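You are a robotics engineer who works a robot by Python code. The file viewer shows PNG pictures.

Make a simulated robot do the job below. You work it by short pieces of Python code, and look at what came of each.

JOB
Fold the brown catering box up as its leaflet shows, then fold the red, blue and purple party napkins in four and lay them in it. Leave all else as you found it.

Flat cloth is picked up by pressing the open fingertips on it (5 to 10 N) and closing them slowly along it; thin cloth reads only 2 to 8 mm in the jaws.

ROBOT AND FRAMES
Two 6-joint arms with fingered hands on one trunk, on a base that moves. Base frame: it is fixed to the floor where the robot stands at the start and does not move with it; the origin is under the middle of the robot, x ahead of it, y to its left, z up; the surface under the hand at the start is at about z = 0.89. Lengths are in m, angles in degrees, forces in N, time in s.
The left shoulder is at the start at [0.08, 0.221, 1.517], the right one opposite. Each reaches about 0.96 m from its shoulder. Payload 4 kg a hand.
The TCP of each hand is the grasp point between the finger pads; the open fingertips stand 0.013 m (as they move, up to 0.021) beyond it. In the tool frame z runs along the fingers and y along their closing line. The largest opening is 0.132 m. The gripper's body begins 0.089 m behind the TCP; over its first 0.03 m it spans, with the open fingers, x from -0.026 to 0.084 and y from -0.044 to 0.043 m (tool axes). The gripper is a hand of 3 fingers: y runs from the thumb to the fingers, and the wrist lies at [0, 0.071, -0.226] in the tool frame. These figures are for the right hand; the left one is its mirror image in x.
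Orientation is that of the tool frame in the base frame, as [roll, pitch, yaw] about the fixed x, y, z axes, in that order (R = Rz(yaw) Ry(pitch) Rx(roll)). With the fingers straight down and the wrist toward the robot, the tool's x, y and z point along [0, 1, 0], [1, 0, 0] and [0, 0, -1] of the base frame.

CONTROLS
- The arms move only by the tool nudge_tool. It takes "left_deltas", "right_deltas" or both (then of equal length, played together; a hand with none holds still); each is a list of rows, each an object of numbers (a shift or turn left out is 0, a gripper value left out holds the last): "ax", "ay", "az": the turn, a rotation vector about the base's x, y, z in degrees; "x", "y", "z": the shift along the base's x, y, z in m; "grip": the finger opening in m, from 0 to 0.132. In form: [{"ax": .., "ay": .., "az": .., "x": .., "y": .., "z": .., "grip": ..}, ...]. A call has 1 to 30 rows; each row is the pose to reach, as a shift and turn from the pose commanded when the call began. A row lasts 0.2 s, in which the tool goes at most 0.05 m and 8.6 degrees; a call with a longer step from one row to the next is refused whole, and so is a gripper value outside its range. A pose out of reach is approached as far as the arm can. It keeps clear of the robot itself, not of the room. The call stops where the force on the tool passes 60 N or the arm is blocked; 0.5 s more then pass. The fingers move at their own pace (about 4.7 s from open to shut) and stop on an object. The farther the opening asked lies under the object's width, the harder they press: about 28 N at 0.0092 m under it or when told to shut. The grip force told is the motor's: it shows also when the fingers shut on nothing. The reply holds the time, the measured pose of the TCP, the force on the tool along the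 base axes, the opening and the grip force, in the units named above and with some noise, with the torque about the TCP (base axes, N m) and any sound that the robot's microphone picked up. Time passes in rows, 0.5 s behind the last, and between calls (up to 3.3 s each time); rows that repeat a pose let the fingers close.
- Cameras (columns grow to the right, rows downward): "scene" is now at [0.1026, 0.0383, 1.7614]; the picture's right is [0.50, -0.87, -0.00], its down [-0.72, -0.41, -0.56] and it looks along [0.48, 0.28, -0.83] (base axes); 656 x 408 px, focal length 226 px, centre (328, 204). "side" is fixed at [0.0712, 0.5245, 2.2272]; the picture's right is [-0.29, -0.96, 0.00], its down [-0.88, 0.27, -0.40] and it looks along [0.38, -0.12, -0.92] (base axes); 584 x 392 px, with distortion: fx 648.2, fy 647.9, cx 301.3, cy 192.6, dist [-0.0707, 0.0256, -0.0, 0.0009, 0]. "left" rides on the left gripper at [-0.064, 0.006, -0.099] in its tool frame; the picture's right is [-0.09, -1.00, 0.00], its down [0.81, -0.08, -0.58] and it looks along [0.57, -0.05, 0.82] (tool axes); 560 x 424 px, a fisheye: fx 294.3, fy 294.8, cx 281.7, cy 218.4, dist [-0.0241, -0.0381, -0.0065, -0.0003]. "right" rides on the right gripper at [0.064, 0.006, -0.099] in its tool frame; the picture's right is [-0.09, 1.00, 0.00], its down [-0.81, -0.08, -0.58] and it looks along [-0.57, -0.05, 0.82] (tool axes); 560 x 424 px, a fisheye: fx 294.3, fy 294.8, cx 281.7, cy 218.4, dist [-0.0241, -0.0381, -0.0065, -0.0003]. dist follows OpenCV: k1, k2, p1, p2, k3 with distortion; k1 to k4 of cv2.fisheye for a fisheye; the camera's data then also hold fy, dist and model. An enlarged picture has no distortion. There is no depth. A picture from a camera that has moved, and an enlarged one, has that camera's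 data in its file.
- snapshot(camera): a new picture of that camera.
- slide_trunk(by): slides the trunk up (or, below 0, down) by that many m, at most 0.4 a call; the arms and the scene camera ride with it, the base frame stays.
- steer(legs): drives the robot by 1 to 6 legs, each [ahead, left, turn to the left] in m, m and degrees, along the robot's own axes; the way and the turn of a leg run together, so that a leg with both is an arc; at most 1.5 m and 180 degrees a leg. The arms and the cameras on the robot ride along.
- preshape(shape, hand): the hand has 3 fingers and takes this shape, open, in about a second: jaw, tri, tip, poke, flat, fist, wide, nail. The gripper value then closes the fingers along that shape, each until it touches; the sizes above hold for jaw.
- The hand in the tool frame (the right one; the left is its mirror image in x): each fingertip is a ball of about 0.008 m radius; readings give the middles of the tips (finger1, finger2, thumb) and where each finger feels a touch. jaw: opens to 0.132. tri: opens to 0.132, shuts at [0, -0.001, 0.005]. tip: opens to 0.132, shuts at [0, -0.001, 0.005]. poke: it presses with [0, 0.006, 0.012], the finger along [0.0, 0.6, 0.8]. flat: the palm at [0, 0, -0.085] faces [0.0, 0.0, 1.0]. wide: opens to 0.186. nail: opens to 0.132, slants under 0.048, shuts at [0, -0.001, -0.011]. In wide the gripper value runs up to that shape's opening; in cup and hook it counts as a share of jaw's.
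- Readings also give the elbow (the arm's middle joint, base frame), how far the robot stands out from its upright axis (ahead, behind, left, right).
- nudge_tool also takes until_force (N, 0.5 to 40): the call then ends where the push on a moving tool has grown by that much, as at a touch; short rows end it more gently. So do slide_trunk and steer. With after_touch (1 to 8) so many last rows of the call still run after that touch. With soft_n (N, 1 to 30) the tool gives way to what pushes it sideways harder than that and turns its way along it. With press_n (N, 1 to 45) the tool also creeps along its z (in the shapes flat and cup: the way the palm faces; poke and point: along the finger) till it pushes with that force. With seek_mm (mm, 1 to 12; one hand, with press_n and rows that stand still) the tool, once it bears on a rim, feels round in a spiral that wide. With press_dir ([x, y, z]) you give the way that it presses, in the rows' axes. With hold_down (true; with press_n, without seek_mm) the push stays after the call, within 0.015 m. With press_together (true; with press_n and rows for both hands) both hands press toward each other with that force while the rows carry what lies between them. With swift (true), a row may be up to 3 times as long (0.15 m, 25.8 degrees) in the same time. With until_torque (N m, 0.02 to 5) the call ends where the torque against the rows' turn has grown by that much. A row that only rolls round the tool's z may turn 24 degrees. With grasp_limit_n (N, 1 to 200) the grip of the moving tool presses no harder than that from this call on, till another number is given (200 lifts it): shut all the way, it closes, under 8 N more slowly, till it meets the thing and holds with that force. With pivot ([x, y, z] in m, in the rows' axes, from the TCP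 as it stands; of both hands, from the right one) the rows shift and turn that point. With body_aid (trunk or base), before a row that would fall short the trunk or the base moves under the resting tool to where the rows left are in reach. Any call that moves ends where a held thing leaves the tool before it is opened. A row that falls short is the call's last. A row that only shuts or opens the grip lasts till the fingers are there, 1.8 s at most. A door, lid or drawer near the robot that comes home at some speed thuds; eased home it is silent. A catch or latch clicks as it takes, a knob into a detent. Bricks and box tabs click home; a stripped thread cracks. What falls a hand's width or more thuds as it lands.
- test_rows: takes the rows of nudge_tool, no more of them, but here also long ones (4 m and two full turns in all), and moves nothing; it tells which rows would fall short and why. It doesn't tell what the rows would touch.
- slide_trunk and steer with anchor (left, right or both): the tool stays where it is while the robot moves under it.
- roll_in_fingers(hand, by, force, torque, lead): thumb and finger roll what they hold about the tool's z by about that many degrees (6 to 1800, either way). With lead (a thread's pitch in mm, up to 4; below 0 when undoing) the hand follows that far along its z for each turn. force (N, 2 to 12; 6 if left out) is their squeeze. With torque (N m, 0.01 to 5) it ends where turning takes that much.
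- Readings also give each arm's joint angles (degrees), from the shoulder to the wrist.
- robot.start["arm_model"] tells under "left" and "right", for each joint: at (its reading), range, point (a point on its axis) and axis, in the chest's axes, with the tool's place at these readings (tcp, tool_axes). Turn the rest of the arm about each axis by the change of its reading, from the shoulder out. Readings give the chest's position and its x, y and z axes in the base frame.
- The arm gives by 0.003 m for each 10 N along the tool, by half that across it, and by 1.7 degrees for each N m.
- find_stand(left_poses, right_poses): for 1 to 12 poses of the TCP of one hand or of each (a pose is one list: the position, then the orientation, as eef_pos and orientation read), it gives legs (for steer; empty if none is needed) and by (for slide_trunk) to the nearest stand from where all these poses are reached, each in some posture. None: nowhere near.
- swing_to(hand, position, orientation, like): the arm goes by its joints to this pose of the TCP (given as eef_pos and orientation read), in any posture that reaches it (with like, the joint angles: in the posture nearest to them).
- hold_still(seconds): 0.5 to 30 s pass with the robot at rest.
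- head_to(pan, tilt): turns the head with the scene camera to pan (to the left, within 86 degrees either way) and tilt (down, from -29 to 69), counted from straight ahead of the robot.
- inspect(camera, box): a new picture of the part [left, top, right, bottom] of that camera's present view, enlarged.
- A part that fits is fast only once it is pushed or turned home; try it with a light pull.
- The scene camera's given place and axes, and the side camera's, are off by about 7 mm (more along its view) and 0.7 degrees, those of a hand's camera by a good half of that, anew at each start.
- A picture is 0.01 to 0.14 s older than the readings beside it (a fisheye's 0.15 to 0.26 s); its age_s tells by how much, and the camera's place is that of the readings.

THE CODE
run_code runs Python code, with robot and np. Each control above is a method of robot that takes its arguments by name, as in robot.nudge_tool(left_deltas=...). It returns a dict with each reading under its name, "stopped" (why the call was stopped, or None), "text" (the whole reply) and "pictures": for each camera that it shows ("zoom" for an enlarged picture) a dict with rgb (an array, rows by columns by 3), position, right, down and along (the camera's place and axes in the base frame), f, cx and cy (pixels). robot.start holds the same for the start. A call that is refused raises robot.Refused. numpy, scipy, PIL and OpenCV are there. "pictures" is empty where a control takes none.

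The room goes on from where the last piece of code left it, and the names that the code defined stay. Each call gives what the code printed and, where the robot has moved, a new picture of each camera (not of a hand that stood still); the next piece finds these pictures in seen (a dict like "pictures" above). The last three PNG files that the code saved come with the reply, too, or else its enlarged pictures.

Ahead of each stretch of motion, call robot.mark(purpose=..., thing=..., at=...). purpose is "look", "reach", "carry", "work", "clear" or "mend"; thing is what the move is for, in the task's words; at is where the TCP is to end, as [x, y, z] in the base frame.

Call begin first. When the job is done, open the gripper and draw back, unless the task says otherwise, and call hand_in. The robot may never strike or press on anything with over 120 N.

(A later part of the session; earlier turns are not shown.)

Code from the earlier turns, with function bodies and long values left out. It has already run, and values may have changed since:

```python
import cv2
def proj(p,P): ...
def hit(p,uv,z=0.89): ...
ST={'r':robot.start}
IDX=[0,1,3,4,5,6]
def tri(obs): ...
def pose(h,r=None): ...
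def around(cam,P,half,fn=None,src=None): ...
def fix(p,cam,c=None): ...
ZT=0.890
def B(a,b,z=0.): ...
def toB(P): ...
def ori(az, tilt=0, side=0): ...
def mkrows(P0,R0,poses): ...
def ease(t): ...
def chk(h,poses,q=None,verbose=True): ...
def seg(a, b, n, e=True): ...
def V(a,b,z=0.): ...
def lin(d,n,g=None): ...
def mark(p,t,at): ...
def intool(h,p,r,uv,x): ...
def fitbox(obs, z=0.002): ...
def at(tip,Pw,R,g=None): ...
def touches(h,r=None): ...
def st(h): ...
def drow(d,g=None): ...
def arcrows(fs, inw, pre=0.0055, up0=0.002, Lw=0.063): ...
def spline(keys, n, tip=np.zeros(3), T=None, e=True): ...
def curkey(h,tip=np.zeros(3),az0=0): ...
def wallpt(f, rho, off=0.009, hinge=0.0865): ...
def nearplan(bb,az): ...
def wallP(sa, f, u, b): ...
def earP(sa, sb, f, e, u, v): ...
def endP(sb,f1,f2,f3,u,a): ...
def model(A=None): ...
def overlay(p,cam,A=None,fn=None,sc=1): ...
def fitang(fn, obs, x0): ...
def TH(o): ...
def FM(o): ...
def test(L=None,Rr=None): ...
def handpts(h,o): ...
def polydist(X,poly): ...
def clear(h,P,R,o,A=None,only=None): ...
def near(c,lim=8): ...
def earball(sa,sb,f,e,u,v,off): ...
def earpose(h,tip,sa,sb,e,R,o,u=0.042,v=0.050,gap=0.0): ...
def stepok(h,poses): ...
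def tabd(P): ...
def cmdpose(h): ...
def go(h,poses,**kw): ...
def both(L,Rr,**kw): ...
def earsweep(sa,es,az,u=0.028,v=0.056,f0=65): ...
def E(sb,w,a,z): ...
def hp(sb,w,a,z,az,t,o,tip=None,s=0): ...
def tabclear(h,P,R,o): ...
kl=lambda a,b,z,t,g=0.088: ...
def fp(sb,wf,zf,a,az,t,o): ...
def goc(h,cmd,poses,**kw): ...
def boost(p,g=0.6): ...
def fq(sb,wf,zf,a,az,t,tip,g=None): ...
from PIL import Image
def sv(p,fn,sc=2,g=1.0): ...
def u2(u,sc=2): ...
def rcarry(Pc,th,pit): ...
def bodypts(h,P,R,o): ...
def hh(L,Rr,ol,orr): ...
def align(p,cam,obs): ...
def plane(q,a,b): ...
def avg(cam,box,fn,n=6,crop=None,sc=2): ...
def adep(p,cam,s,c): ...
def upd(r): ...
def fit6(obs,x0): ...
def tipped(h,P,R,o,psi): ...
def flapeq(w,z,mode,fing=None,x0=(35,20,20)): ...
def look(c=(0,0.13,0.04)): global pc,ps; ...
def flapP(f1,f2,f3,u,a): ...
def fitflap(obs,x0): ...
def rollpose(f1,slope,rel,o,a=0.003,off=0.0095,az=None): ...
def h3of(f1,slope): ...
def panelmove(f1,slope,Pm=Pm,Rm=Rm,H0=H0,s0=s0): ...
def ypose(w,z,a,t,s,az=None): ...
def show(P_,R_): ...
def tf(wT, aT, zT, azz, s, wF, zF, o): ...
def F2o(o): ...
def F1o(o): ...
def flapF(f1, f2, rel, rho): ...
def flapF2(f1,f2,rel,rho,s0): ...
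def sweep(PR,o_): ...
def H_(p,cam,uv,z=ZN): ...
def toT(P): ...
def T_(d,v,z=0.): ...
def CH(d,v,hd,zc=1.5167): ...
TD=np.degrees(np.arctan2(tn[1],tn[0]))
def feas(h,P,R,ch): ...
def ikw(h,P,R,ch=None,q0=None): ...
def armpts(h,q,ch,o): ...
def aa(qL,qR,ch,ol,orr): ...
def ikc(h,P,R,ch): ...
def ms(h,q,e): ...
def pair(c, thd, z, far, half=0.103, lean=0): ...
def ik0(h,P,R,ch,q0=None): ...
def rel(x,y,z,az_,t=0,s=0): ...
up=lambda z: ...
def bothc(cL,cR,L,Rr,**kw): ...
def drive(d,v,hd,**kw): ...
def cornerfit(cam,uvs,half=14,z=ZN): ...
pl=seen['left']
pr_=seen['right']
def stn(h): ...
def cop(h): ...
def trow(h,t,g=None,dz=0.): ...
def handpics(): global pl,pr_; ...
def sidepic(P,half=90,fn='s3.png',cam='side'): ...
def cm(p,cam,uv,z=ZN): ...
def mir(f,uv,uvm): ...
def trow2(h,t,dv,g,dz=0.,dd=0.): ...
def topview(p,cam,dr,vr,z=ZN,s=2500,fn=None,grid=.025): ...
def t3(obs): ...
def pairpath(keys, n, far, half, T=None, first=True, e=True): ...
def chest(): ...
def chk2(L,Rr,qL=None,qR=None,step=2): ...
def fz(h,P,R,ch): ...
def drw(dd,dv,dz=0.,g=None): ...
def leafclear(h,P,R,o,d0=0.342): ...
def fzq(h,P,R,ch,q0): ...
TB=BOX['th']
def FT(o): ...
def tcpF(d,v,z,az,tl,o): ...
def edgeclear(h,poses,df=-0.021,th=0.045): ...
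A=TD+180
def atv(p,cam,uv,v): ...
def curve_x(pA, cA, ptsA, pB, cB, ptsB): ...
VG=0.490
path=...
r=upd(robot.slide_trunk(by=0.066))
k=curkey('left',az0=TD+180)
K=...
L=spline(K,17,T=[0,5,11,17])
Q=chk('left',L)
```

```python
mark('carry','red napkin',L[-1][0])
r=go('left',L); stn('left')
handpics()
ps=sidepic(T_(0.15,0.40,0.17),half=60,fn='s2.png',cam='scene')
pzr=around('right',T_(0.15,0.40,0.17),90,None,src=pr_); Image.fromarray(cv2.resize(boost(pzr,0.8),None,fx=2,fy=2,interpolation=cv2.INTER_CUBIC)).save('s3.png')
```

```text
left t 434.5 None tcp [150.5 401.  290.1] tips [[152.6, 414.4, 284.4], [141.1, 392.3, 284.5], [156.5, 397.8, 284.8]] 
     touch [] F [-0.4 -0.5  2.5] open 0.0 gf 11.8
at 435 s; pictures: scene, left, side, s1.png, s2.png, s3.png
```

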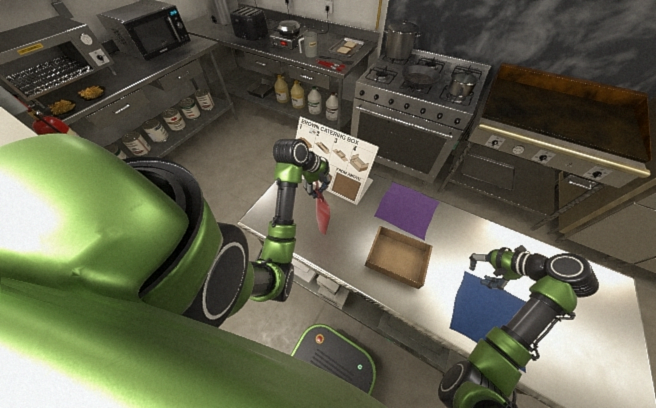

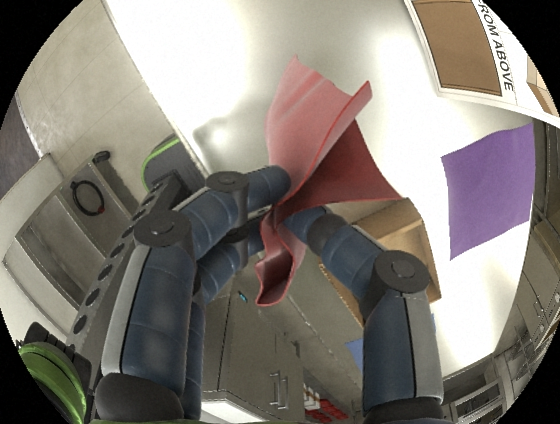

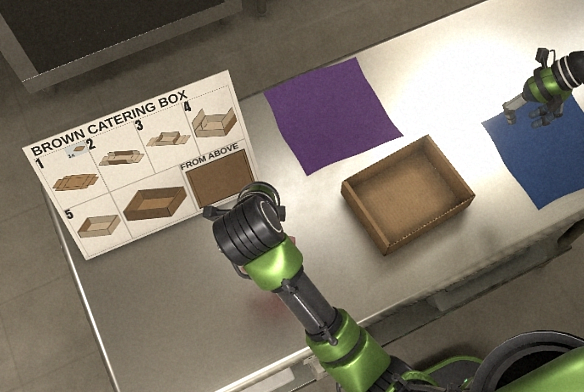

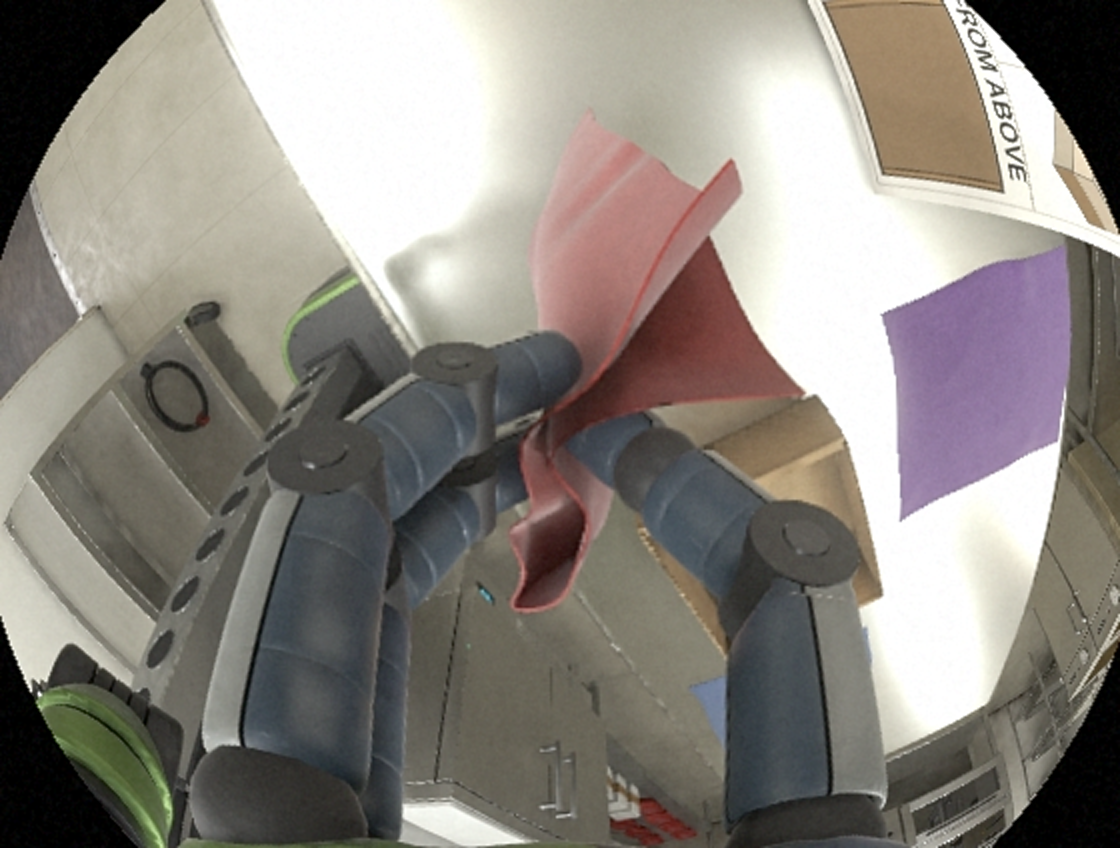

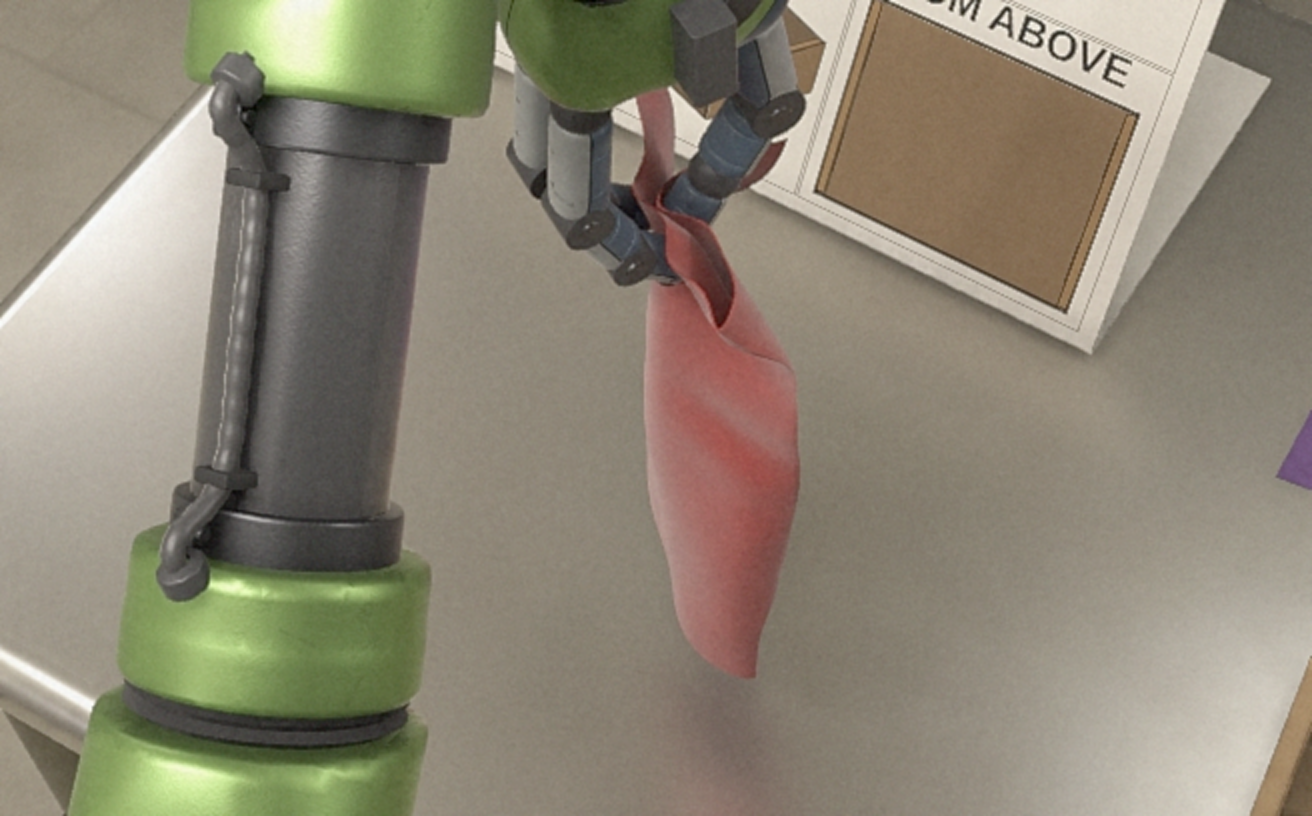

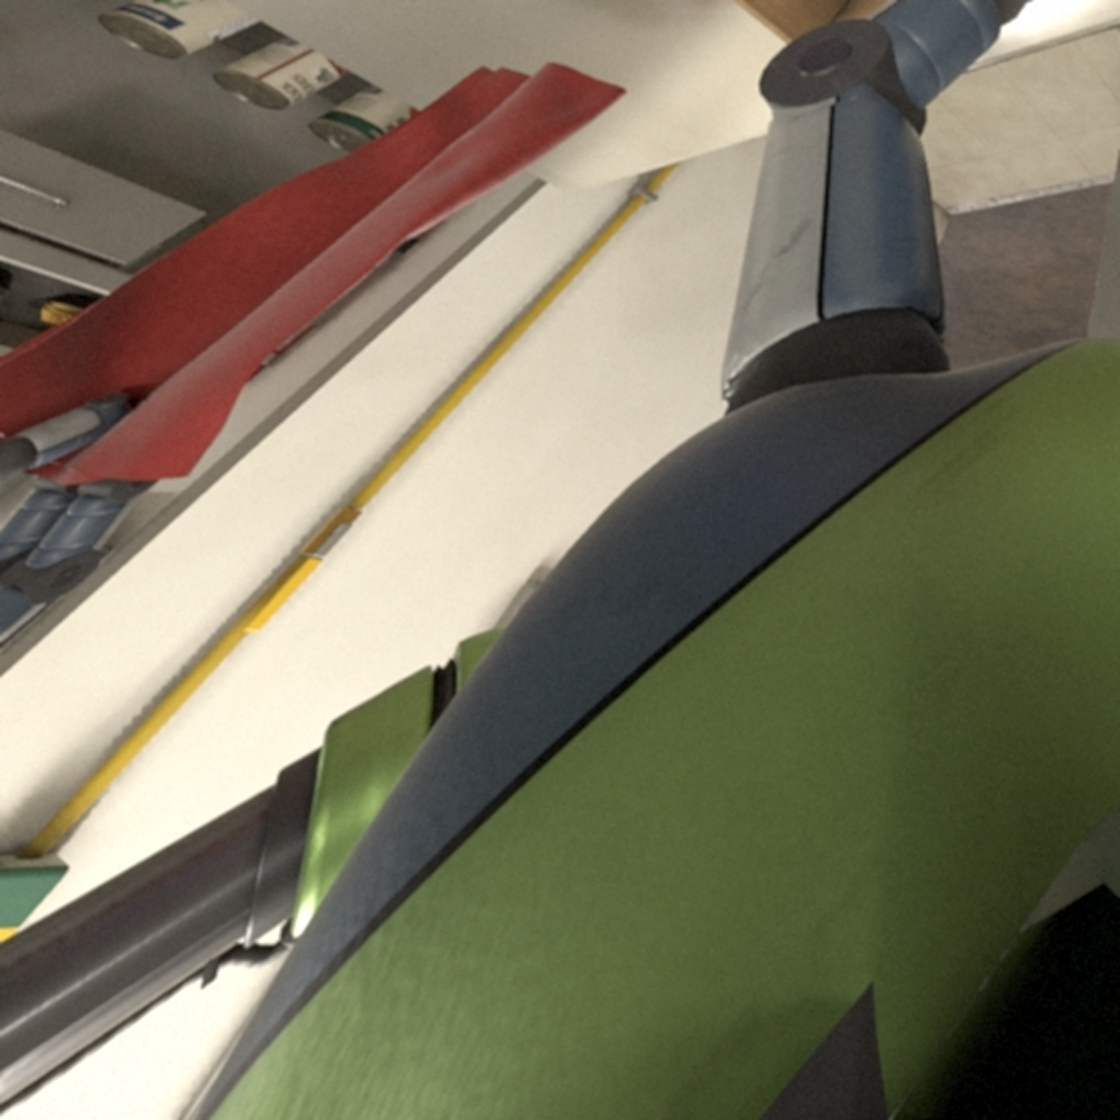

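```python
P,R=pose('left')
def intool(obs):
    X=tri([(fix(p,c),u2(uv)) for p,c,uv in obs]); return (1000*R.T@(X-P)).round(0).tolist(),t3(obs)[1]
print('fold corner',intool([(ps,'scene',(755,678)),(pzr,'right',(625,90))]))
print('hem corner a',intool([(pl,'left',(590,112)),(pzr,'right',(485,68))]))
print('hem corner b',intool([(pl,'left',(590,112)),(pzr,'right',(530,72))]))
print('top fold corner',intool([(pl,'left',(517,610)),(ps,'scene',(720,328))]))
print('top hem corner (thumb side)',intool([(pl,'left',(805,395)),(ps,'scene',(783,143))]))
pzr2=around('right',T_(0.15,0.40,0.22),130,None,src=pr_); Image.fromarray(cv2.resize(boost(pzr2,0.8),None,fx=2,fy=2,interpolation=cv2.INTER_CUBIC)).save('s3.png')
pzr3=around('right',T_(0.15,0.40,0.08),40,None,src=pr_); Image.fromarray(cv2.resize(boost(pzr3,0.8),None,fx=2,fy=2,interpolation=cv2.INTER_CUBIC)).save('s2.png')
pb=sidepic(B(0,0,0.03),half=90,fn='s1.png',cam='side')
```

```text
fold corner ([57.0, 2.0, 236.0], [[0.2, 0.7], [-0.4, 0.1]])
hem corner a ([-51.0, -10.0, 232.0], [[0.9, -0.5], [0.8, 0.5]])
hem corner b ([-44.0, -2.0, 245.0], [[-15.7, 8.6], [-12.8, -7.4]])
top fold corner ([52.0, 8.0, -8.0], [[-3.0, -1.0], [2.5, -0.9]])
top hem corner (thumb side) ([-11.0, -51.0, 3.0], [[-3.8, -1.0], [2.1, -1.7]])
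at 435 s; pictures: s3.png, s2.png, s1.png
```

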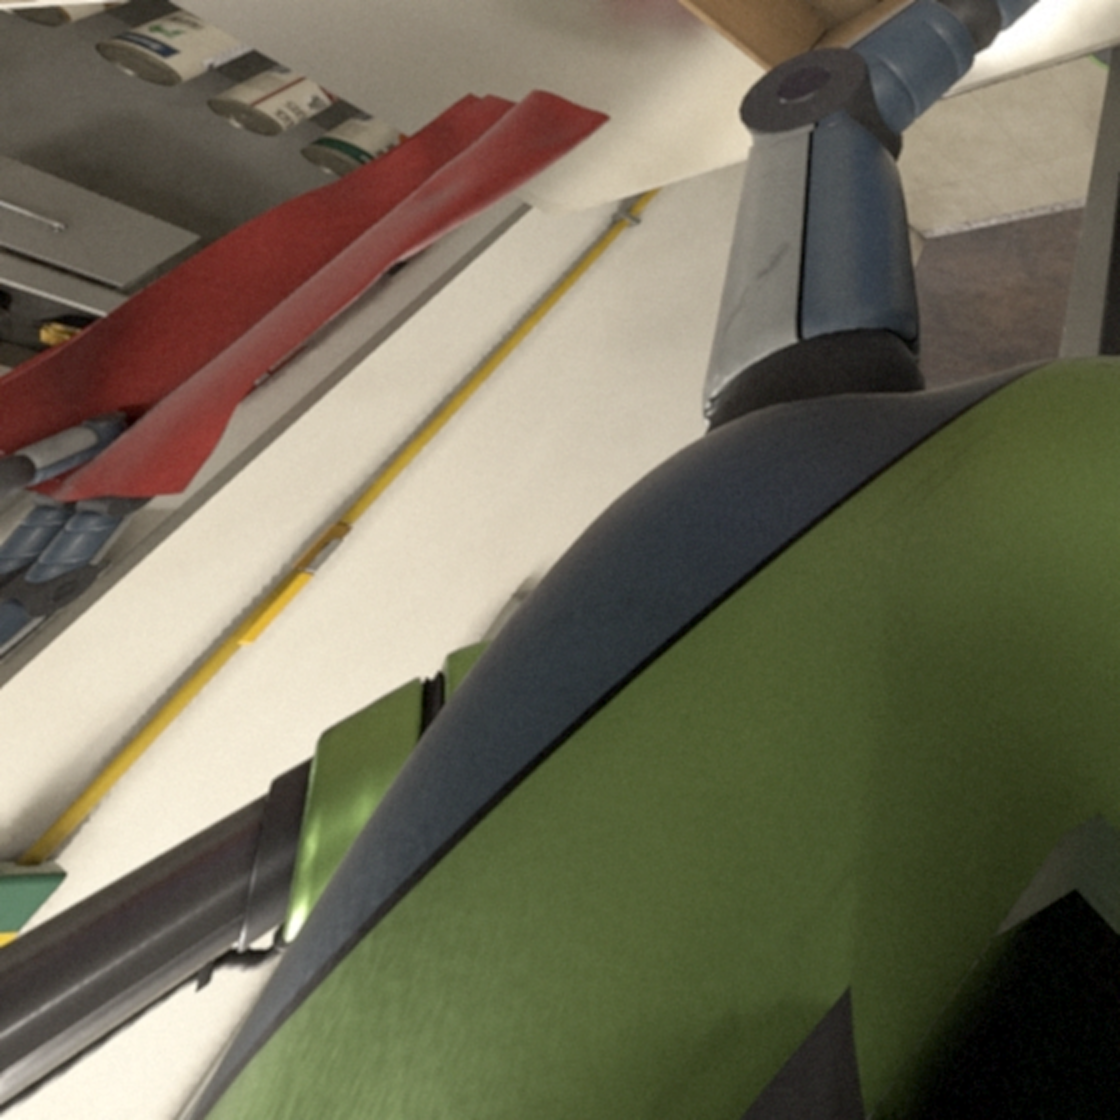

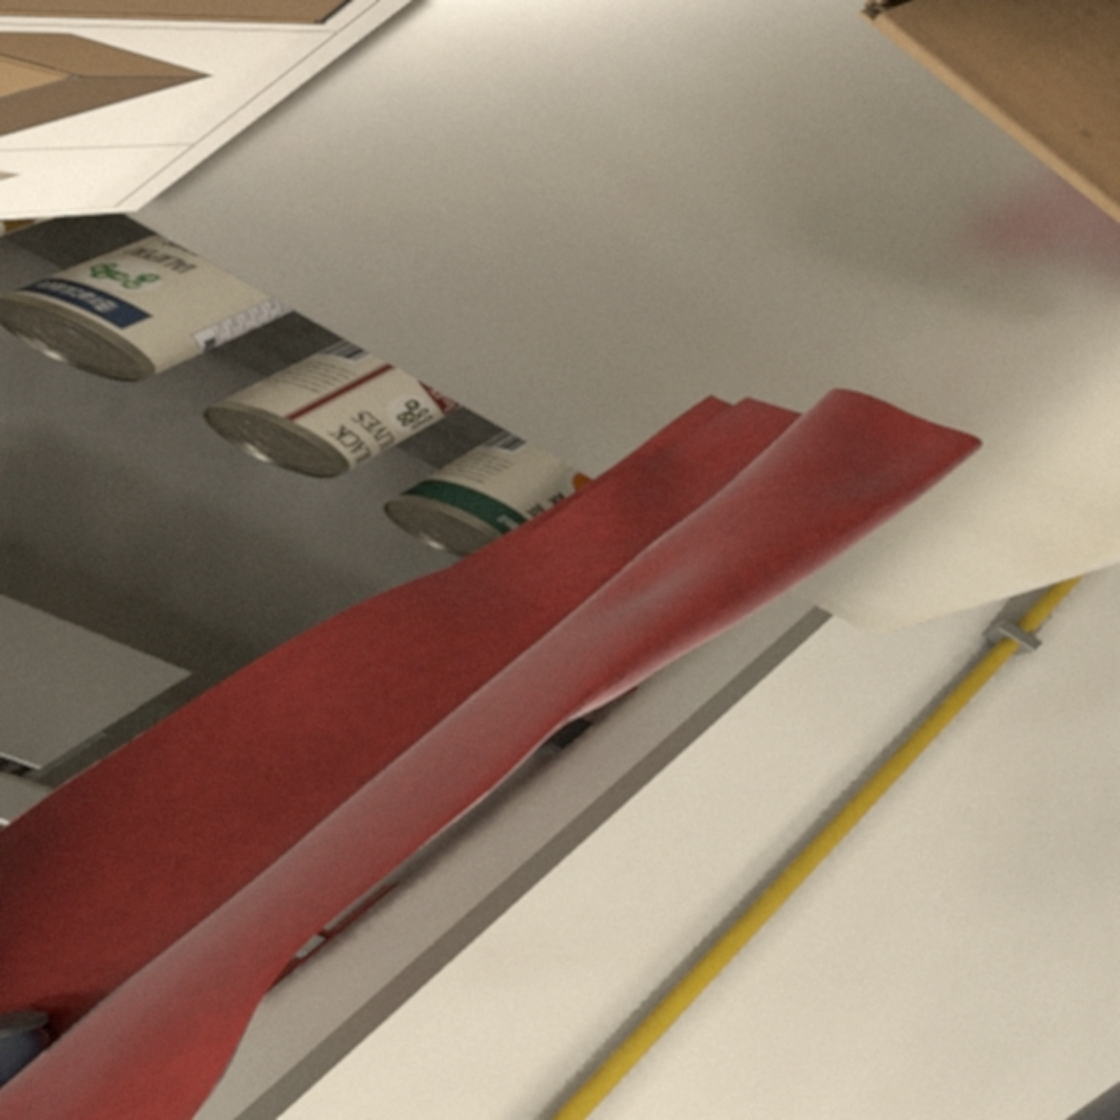

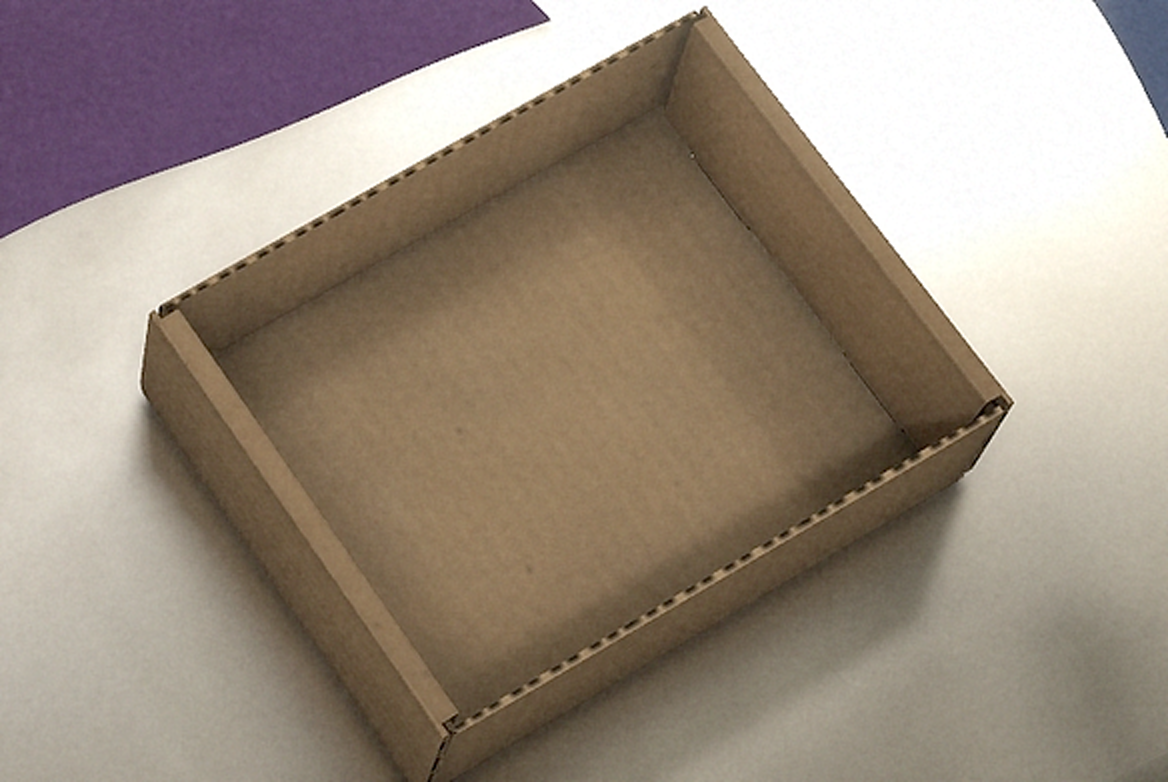

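```python
k=curkey('left',az0=TD+150); print((1000*toB(k[0])).round(0))
K=[k,(B(-0.005,0.22,0.312),TB+134,0,0,None),(B(0.003,0.11,0.318),TB+119,0,0,None),(B(0.003,0.064,0.308),TB+106,0,0,None),(B(0.003,0.056,0.252),TB+91,0,0,None)]
L=spline(K,22,T=[0,7,12.5,16.5,22])
print(test(L),stepok('left',L)); Q=chk('left',L)
print([(1000*toB(p[0])).round(0)[1:].tolist() for p in L])
mark('carry','red napkin',L[-1][0])
r=go('left',L,grasp_limit_n=5); stn('left'); print(r['left_fingertips'])
handpics()
ps=sidepic(B(0,0.03,0.1),half=60,fn='s3.png',cam='scene')
```

```text
[-11. 357. 290.]
left max step [0.028 4.214] 22
True True
left bad [] min margin 15.4 end [-16.  19.  99.  37. -98. 124.]
[[348.0, 292.0], [336.0, 295.0], [321.0, 298.0], [304.0, 301.0], [284.0, 304.0], [263.0, 307.0], [241.0, 310.0], [217.0, 312.0], [190.0, 314.0], [162.0, 316.0], [136.0, 317.0], [113.0, 318.0], [94.0, 317.0], [77.0, 314.0], [66.0, 310.0], [62.0, 305.0], [60.0, 297.0], [58.0, 287.0], [57.0, 277.0], [56.0, 268.0], [56.0, 259.0], [56.0, 252.0]]
  left t 439.8 None tcp [193.8 102.1 251.9] tips [[204.7, 109.3, 245.9], [181.2, 107.4, 244.6], [194.8, 95.4, 246.6]] 
     touch [] F [ 0.8 -0.5  1.2] open 0.0 gf 5.3
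[[-0.0117, 0.0059, 0.0061], [0.0119, 0.0068, 0.0073], [-0.0002, -0.0068, 0.0053]]
at 440 s; pictures: scene, left, side, s1.png, s2.png, s3.png
```

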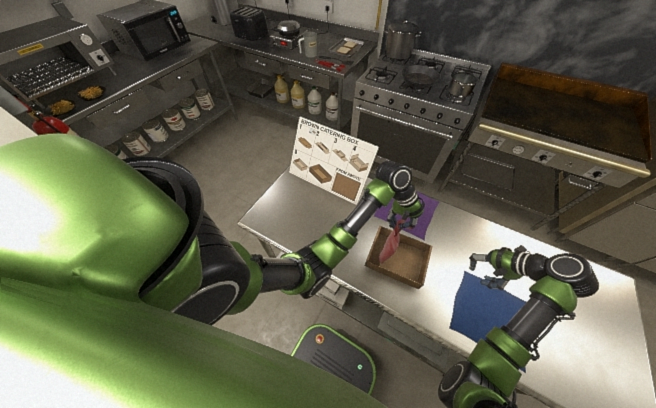

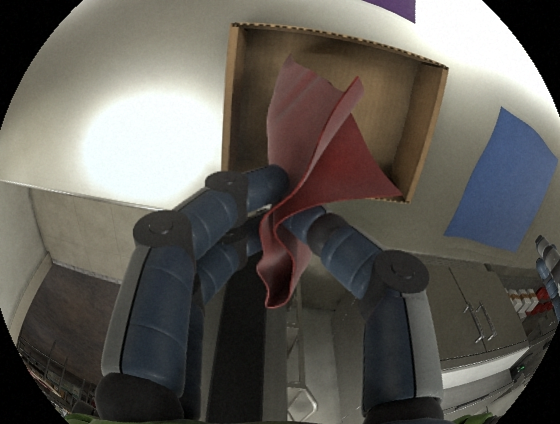

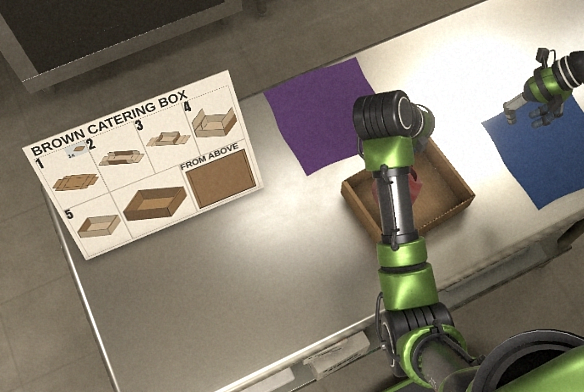

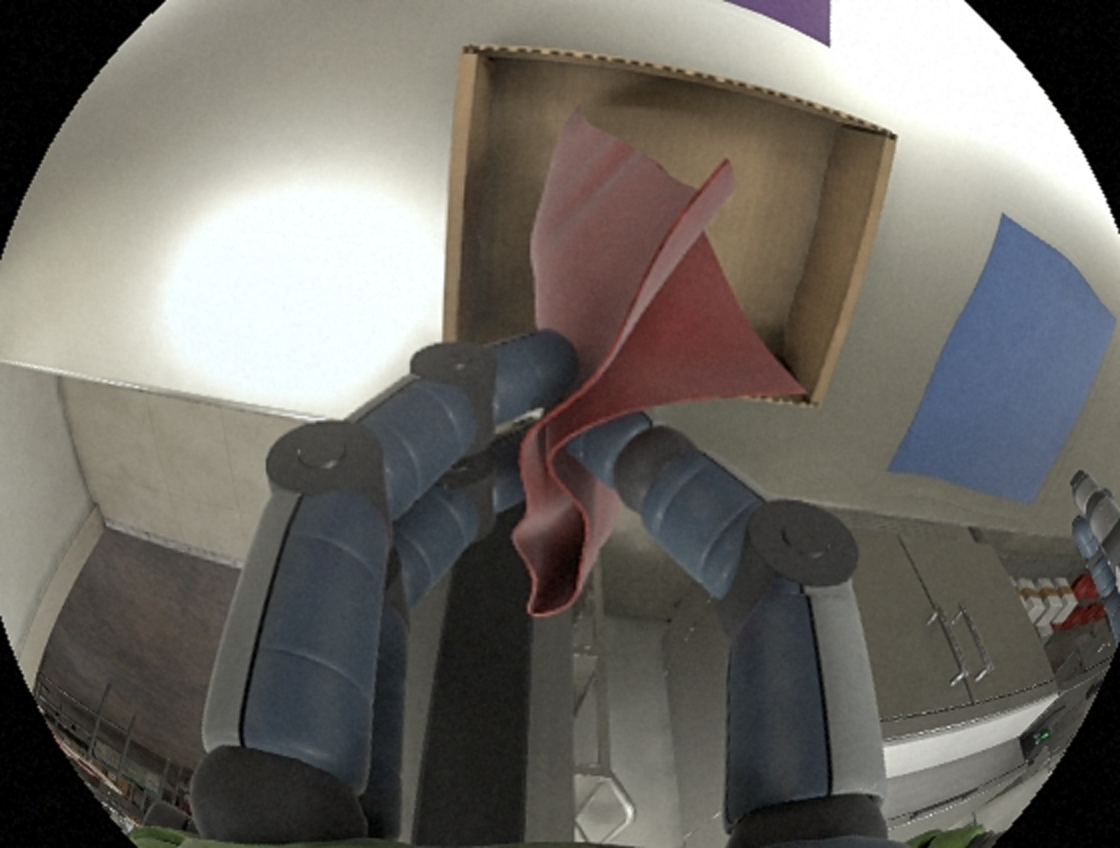

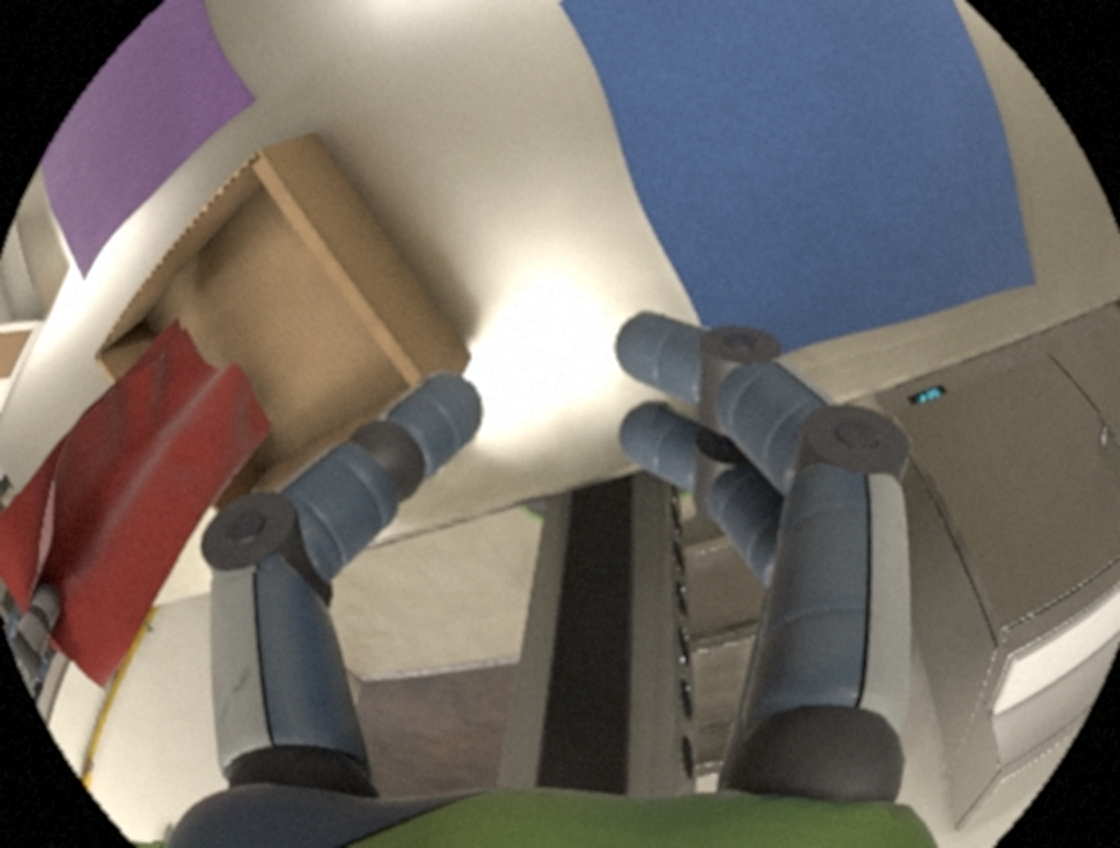

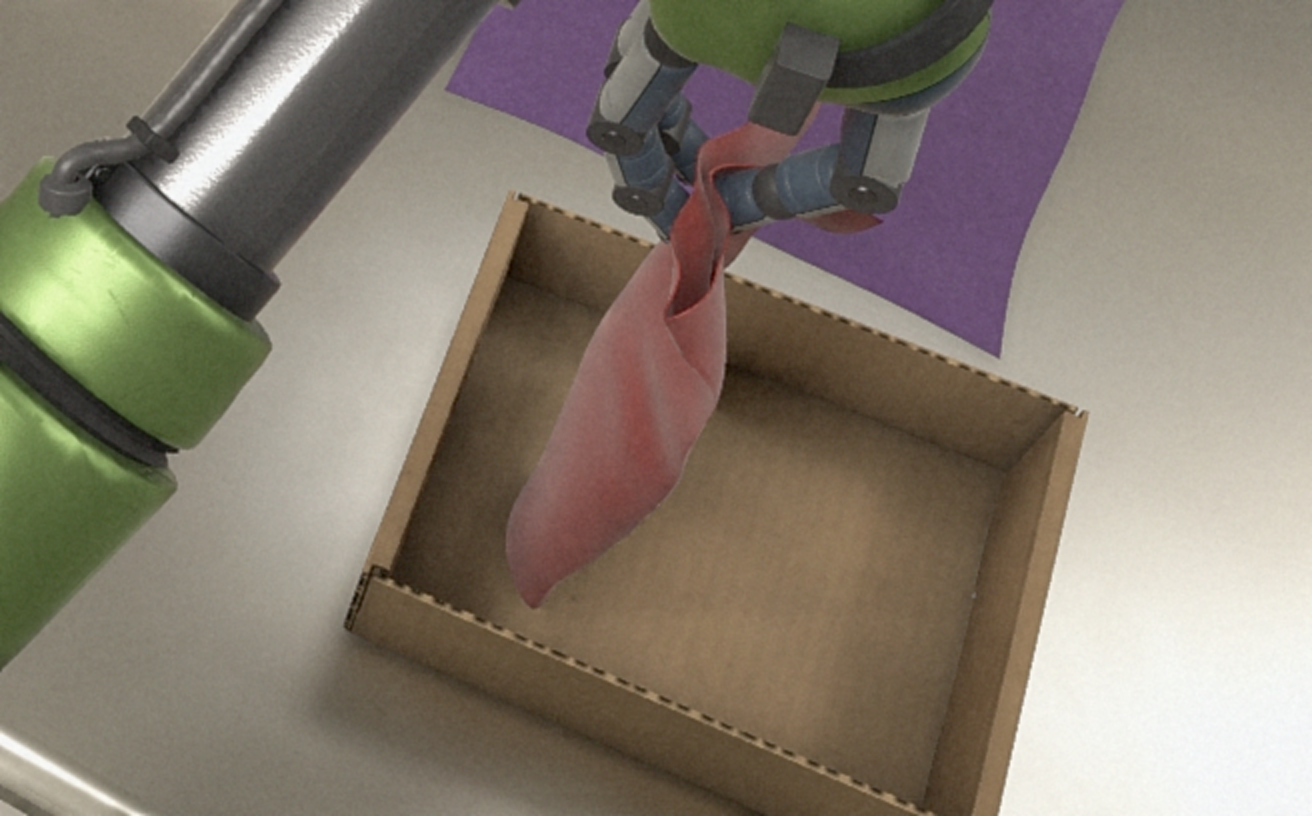

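```python
k=curkey('left',az0=TD+100); AZ=TB+90
K=[k,(B(0.003,0.051,0.238),AZ,-1,0,None),(B(0.003,0.02,0.222),AZ,-8,0,None),(B(0.003,-0.02,0.192),AZ,-13,0,None),(B(0.003,-0.058,0.148),AZ,-13,0,None),(B(0.003,-0.080,0.116),AZ,-8,0,None)]
L=spline(K,16,T=[0,2,5,9,13,16],e=False)
print(test(L),stepok('left',L)); Q=chk('left',L)
mark('work','red napkin',L[-1][0])
r=go('left',L); stn('left')
handpics()
ps=sidepic(B(0,0.0,0.05),half=55,fn='s3.png',cam='scene')
```

```text
left max step [0.015 2.843] 16
True True
left bad [] min margin 17.5 end [-32.  30.  60.  26. -71. 123.]
  left t 444.8 None tcp [207.3 -33.3 115.7] tips [[218.3, -25.5, 110.4], [194.7, -26.8, 109.4], [208.1, -39.2, 109.5]] 
     touch [] F [ 0.6 -0.3  1.5] open 0.0 gf 4.8
at 445 s; pictures: scene, left, side, s1.png, s2.png, s3.png
```

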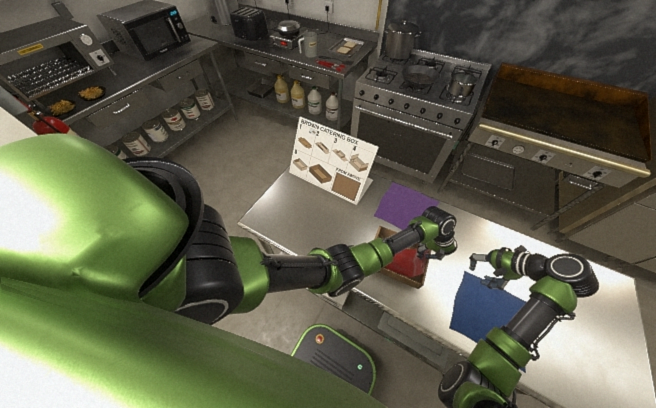

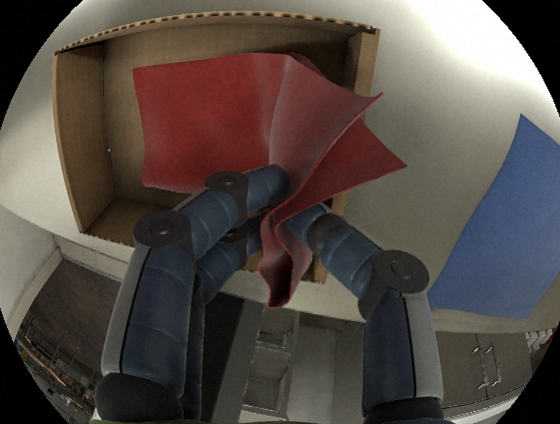

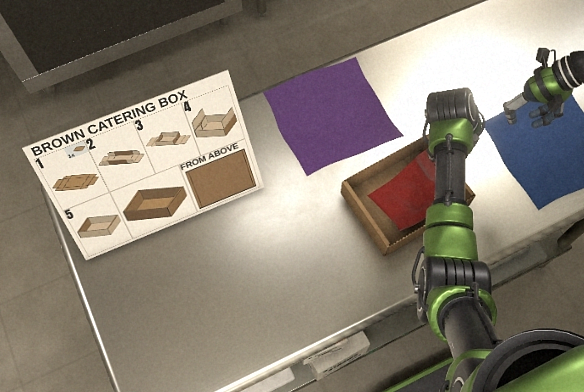

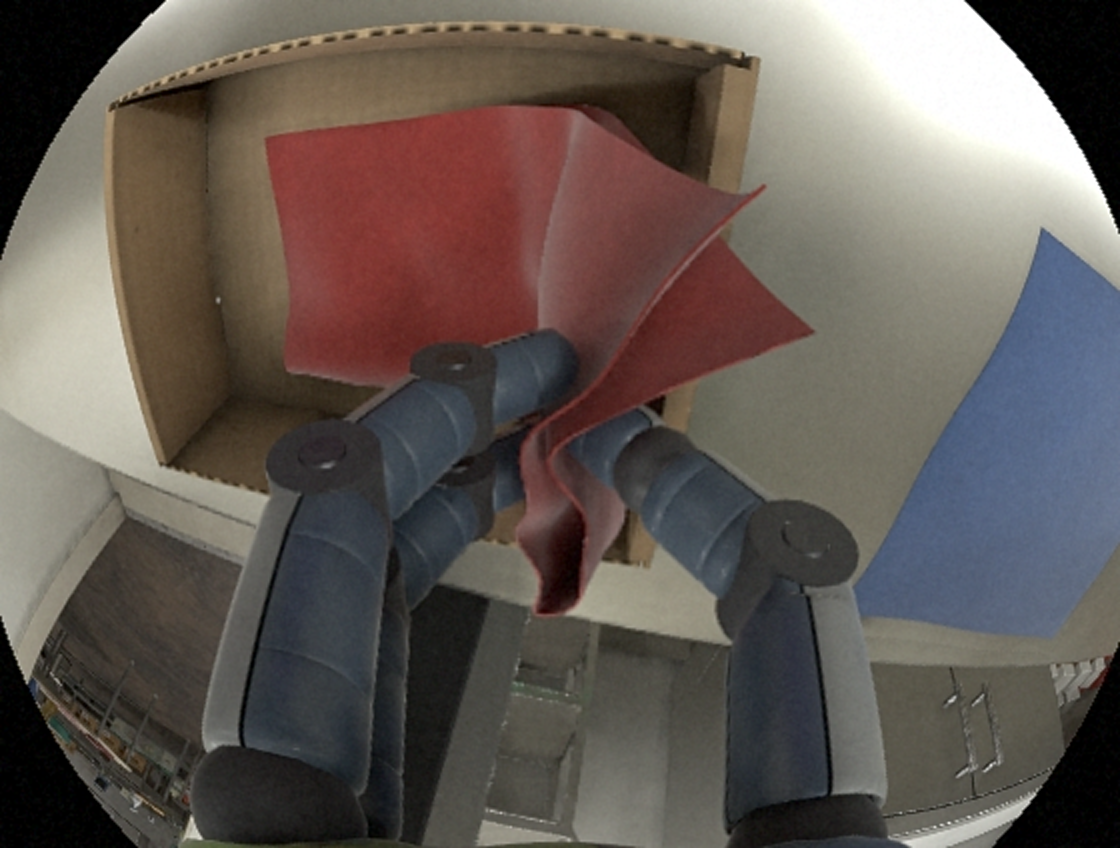

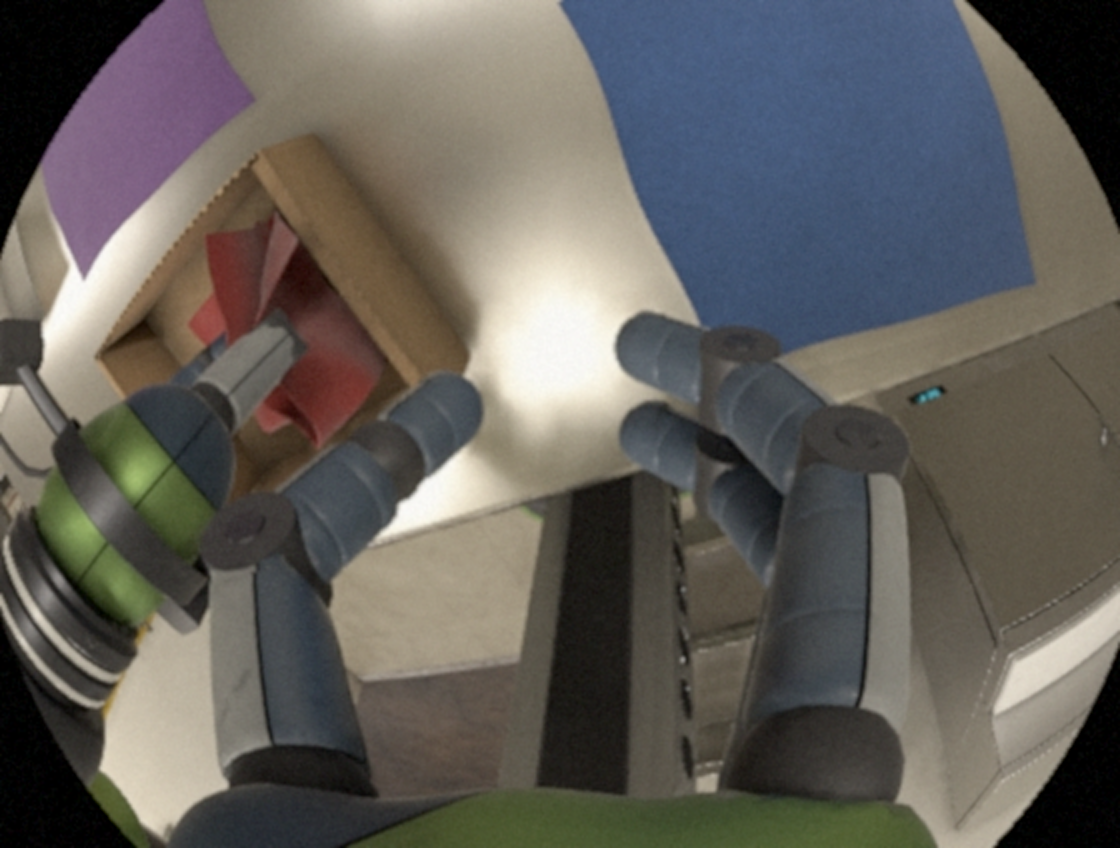

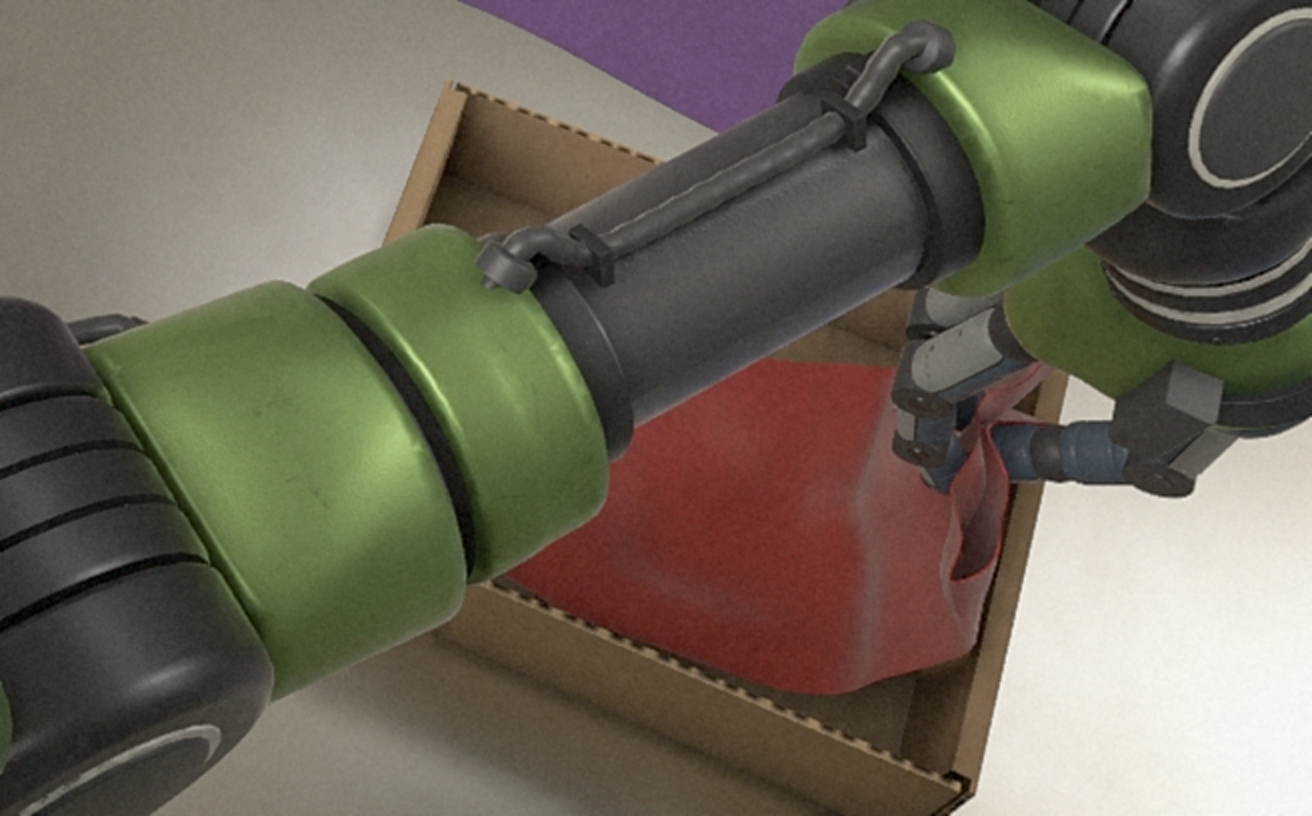

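```python
def cb(p,cam,uv,z): return (1000*toB(hit(fix(p,cam),u2(uv),ZT+z))).round(1)[:2].tolist()
print('end',[cb(pl,'left',uv,0.007) for uv in [(266,138),(290,280),(286,371)]],'bend',[cb(pl,'left',uv,0.01) for uv in [(505,106),(570,108),(540,290)]])
print('floor corners',[cb(pl,'left',uv,0.003) for uv in [(207,85),(229,398),(695,75)]])
print('scene near edge',[cb(ps,'scene',uv,0.008) for uv in [(640,636),(740,680),(830,693)]])
def boxview(p,cam,z=0.008,fn=None,s=4000):
    ar=(-0.105,0.105); br=(-0.13,0.13); H=int((ar[1]-ar[0])*s); W=int((br[1]-br[0])*s); A_=ar[1]-np.arange(H)/s; B_=br[1]-np.arange(W)/s
    o=B(0,0,z); ea=B(1,0,z)-o; eb=B(0,1,z)-o; P=o+A_[:,None,None]*ea+B_[None,:,None]*eb
    uv=proj(fix(p,cam),P).astype(np.float32); im=cv2.remap(boost(p,0.7),uv[...,0],uv[...,1],cv2.INTER_CUBIC); ov=im.copy()
    for x in np.arange(-0.1,0.101,0.025): y=int(round((ar[1]-x)*s)); cv2.line(ov,(0,y),(W,y),(0,255,255),1); cv2.putText(im,'%d'%round(x*1000),(2,y-2),0,.45,(0,255,0),1)
    for x in np.arange(-0.125,0.126,0.025): y=int(round((br[1]-x)*s)); cv2.line(ov,(y,0),(y,H),(0,255,255),1); cv2.putText(im,'%d'%round(x*1000),(y+2,14),0,.45,(0,255,0),1)
    im=cv2.addWeighted(im,.8,ov,.2,0)
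    if fn: Image.fromarray(im).save(fn)
boxview(pl,'left',fn='s1.png')
pb=sidepic(B(0,0,0.03),half=80,fn='s0.png',cam='side'); boxview(pb,'side',fn='s2.png')
```

```text
end [[49.6, 62.6], [-15.8, 53.7], [-63.0, 62.9]] bend [[59.7, -40.9], [60.6, -63.6], [-9.4, -58.6]]
floor corners [[81.0, 103.0], [-87.3, 109.2], [79.2, -104.6]]
scene near edge [[-60.9, -12.6], [-61.6, -47.7], [-53.2, -76.8]]
at 445 s; pictures: s1.png, s0.png, s2.png
```

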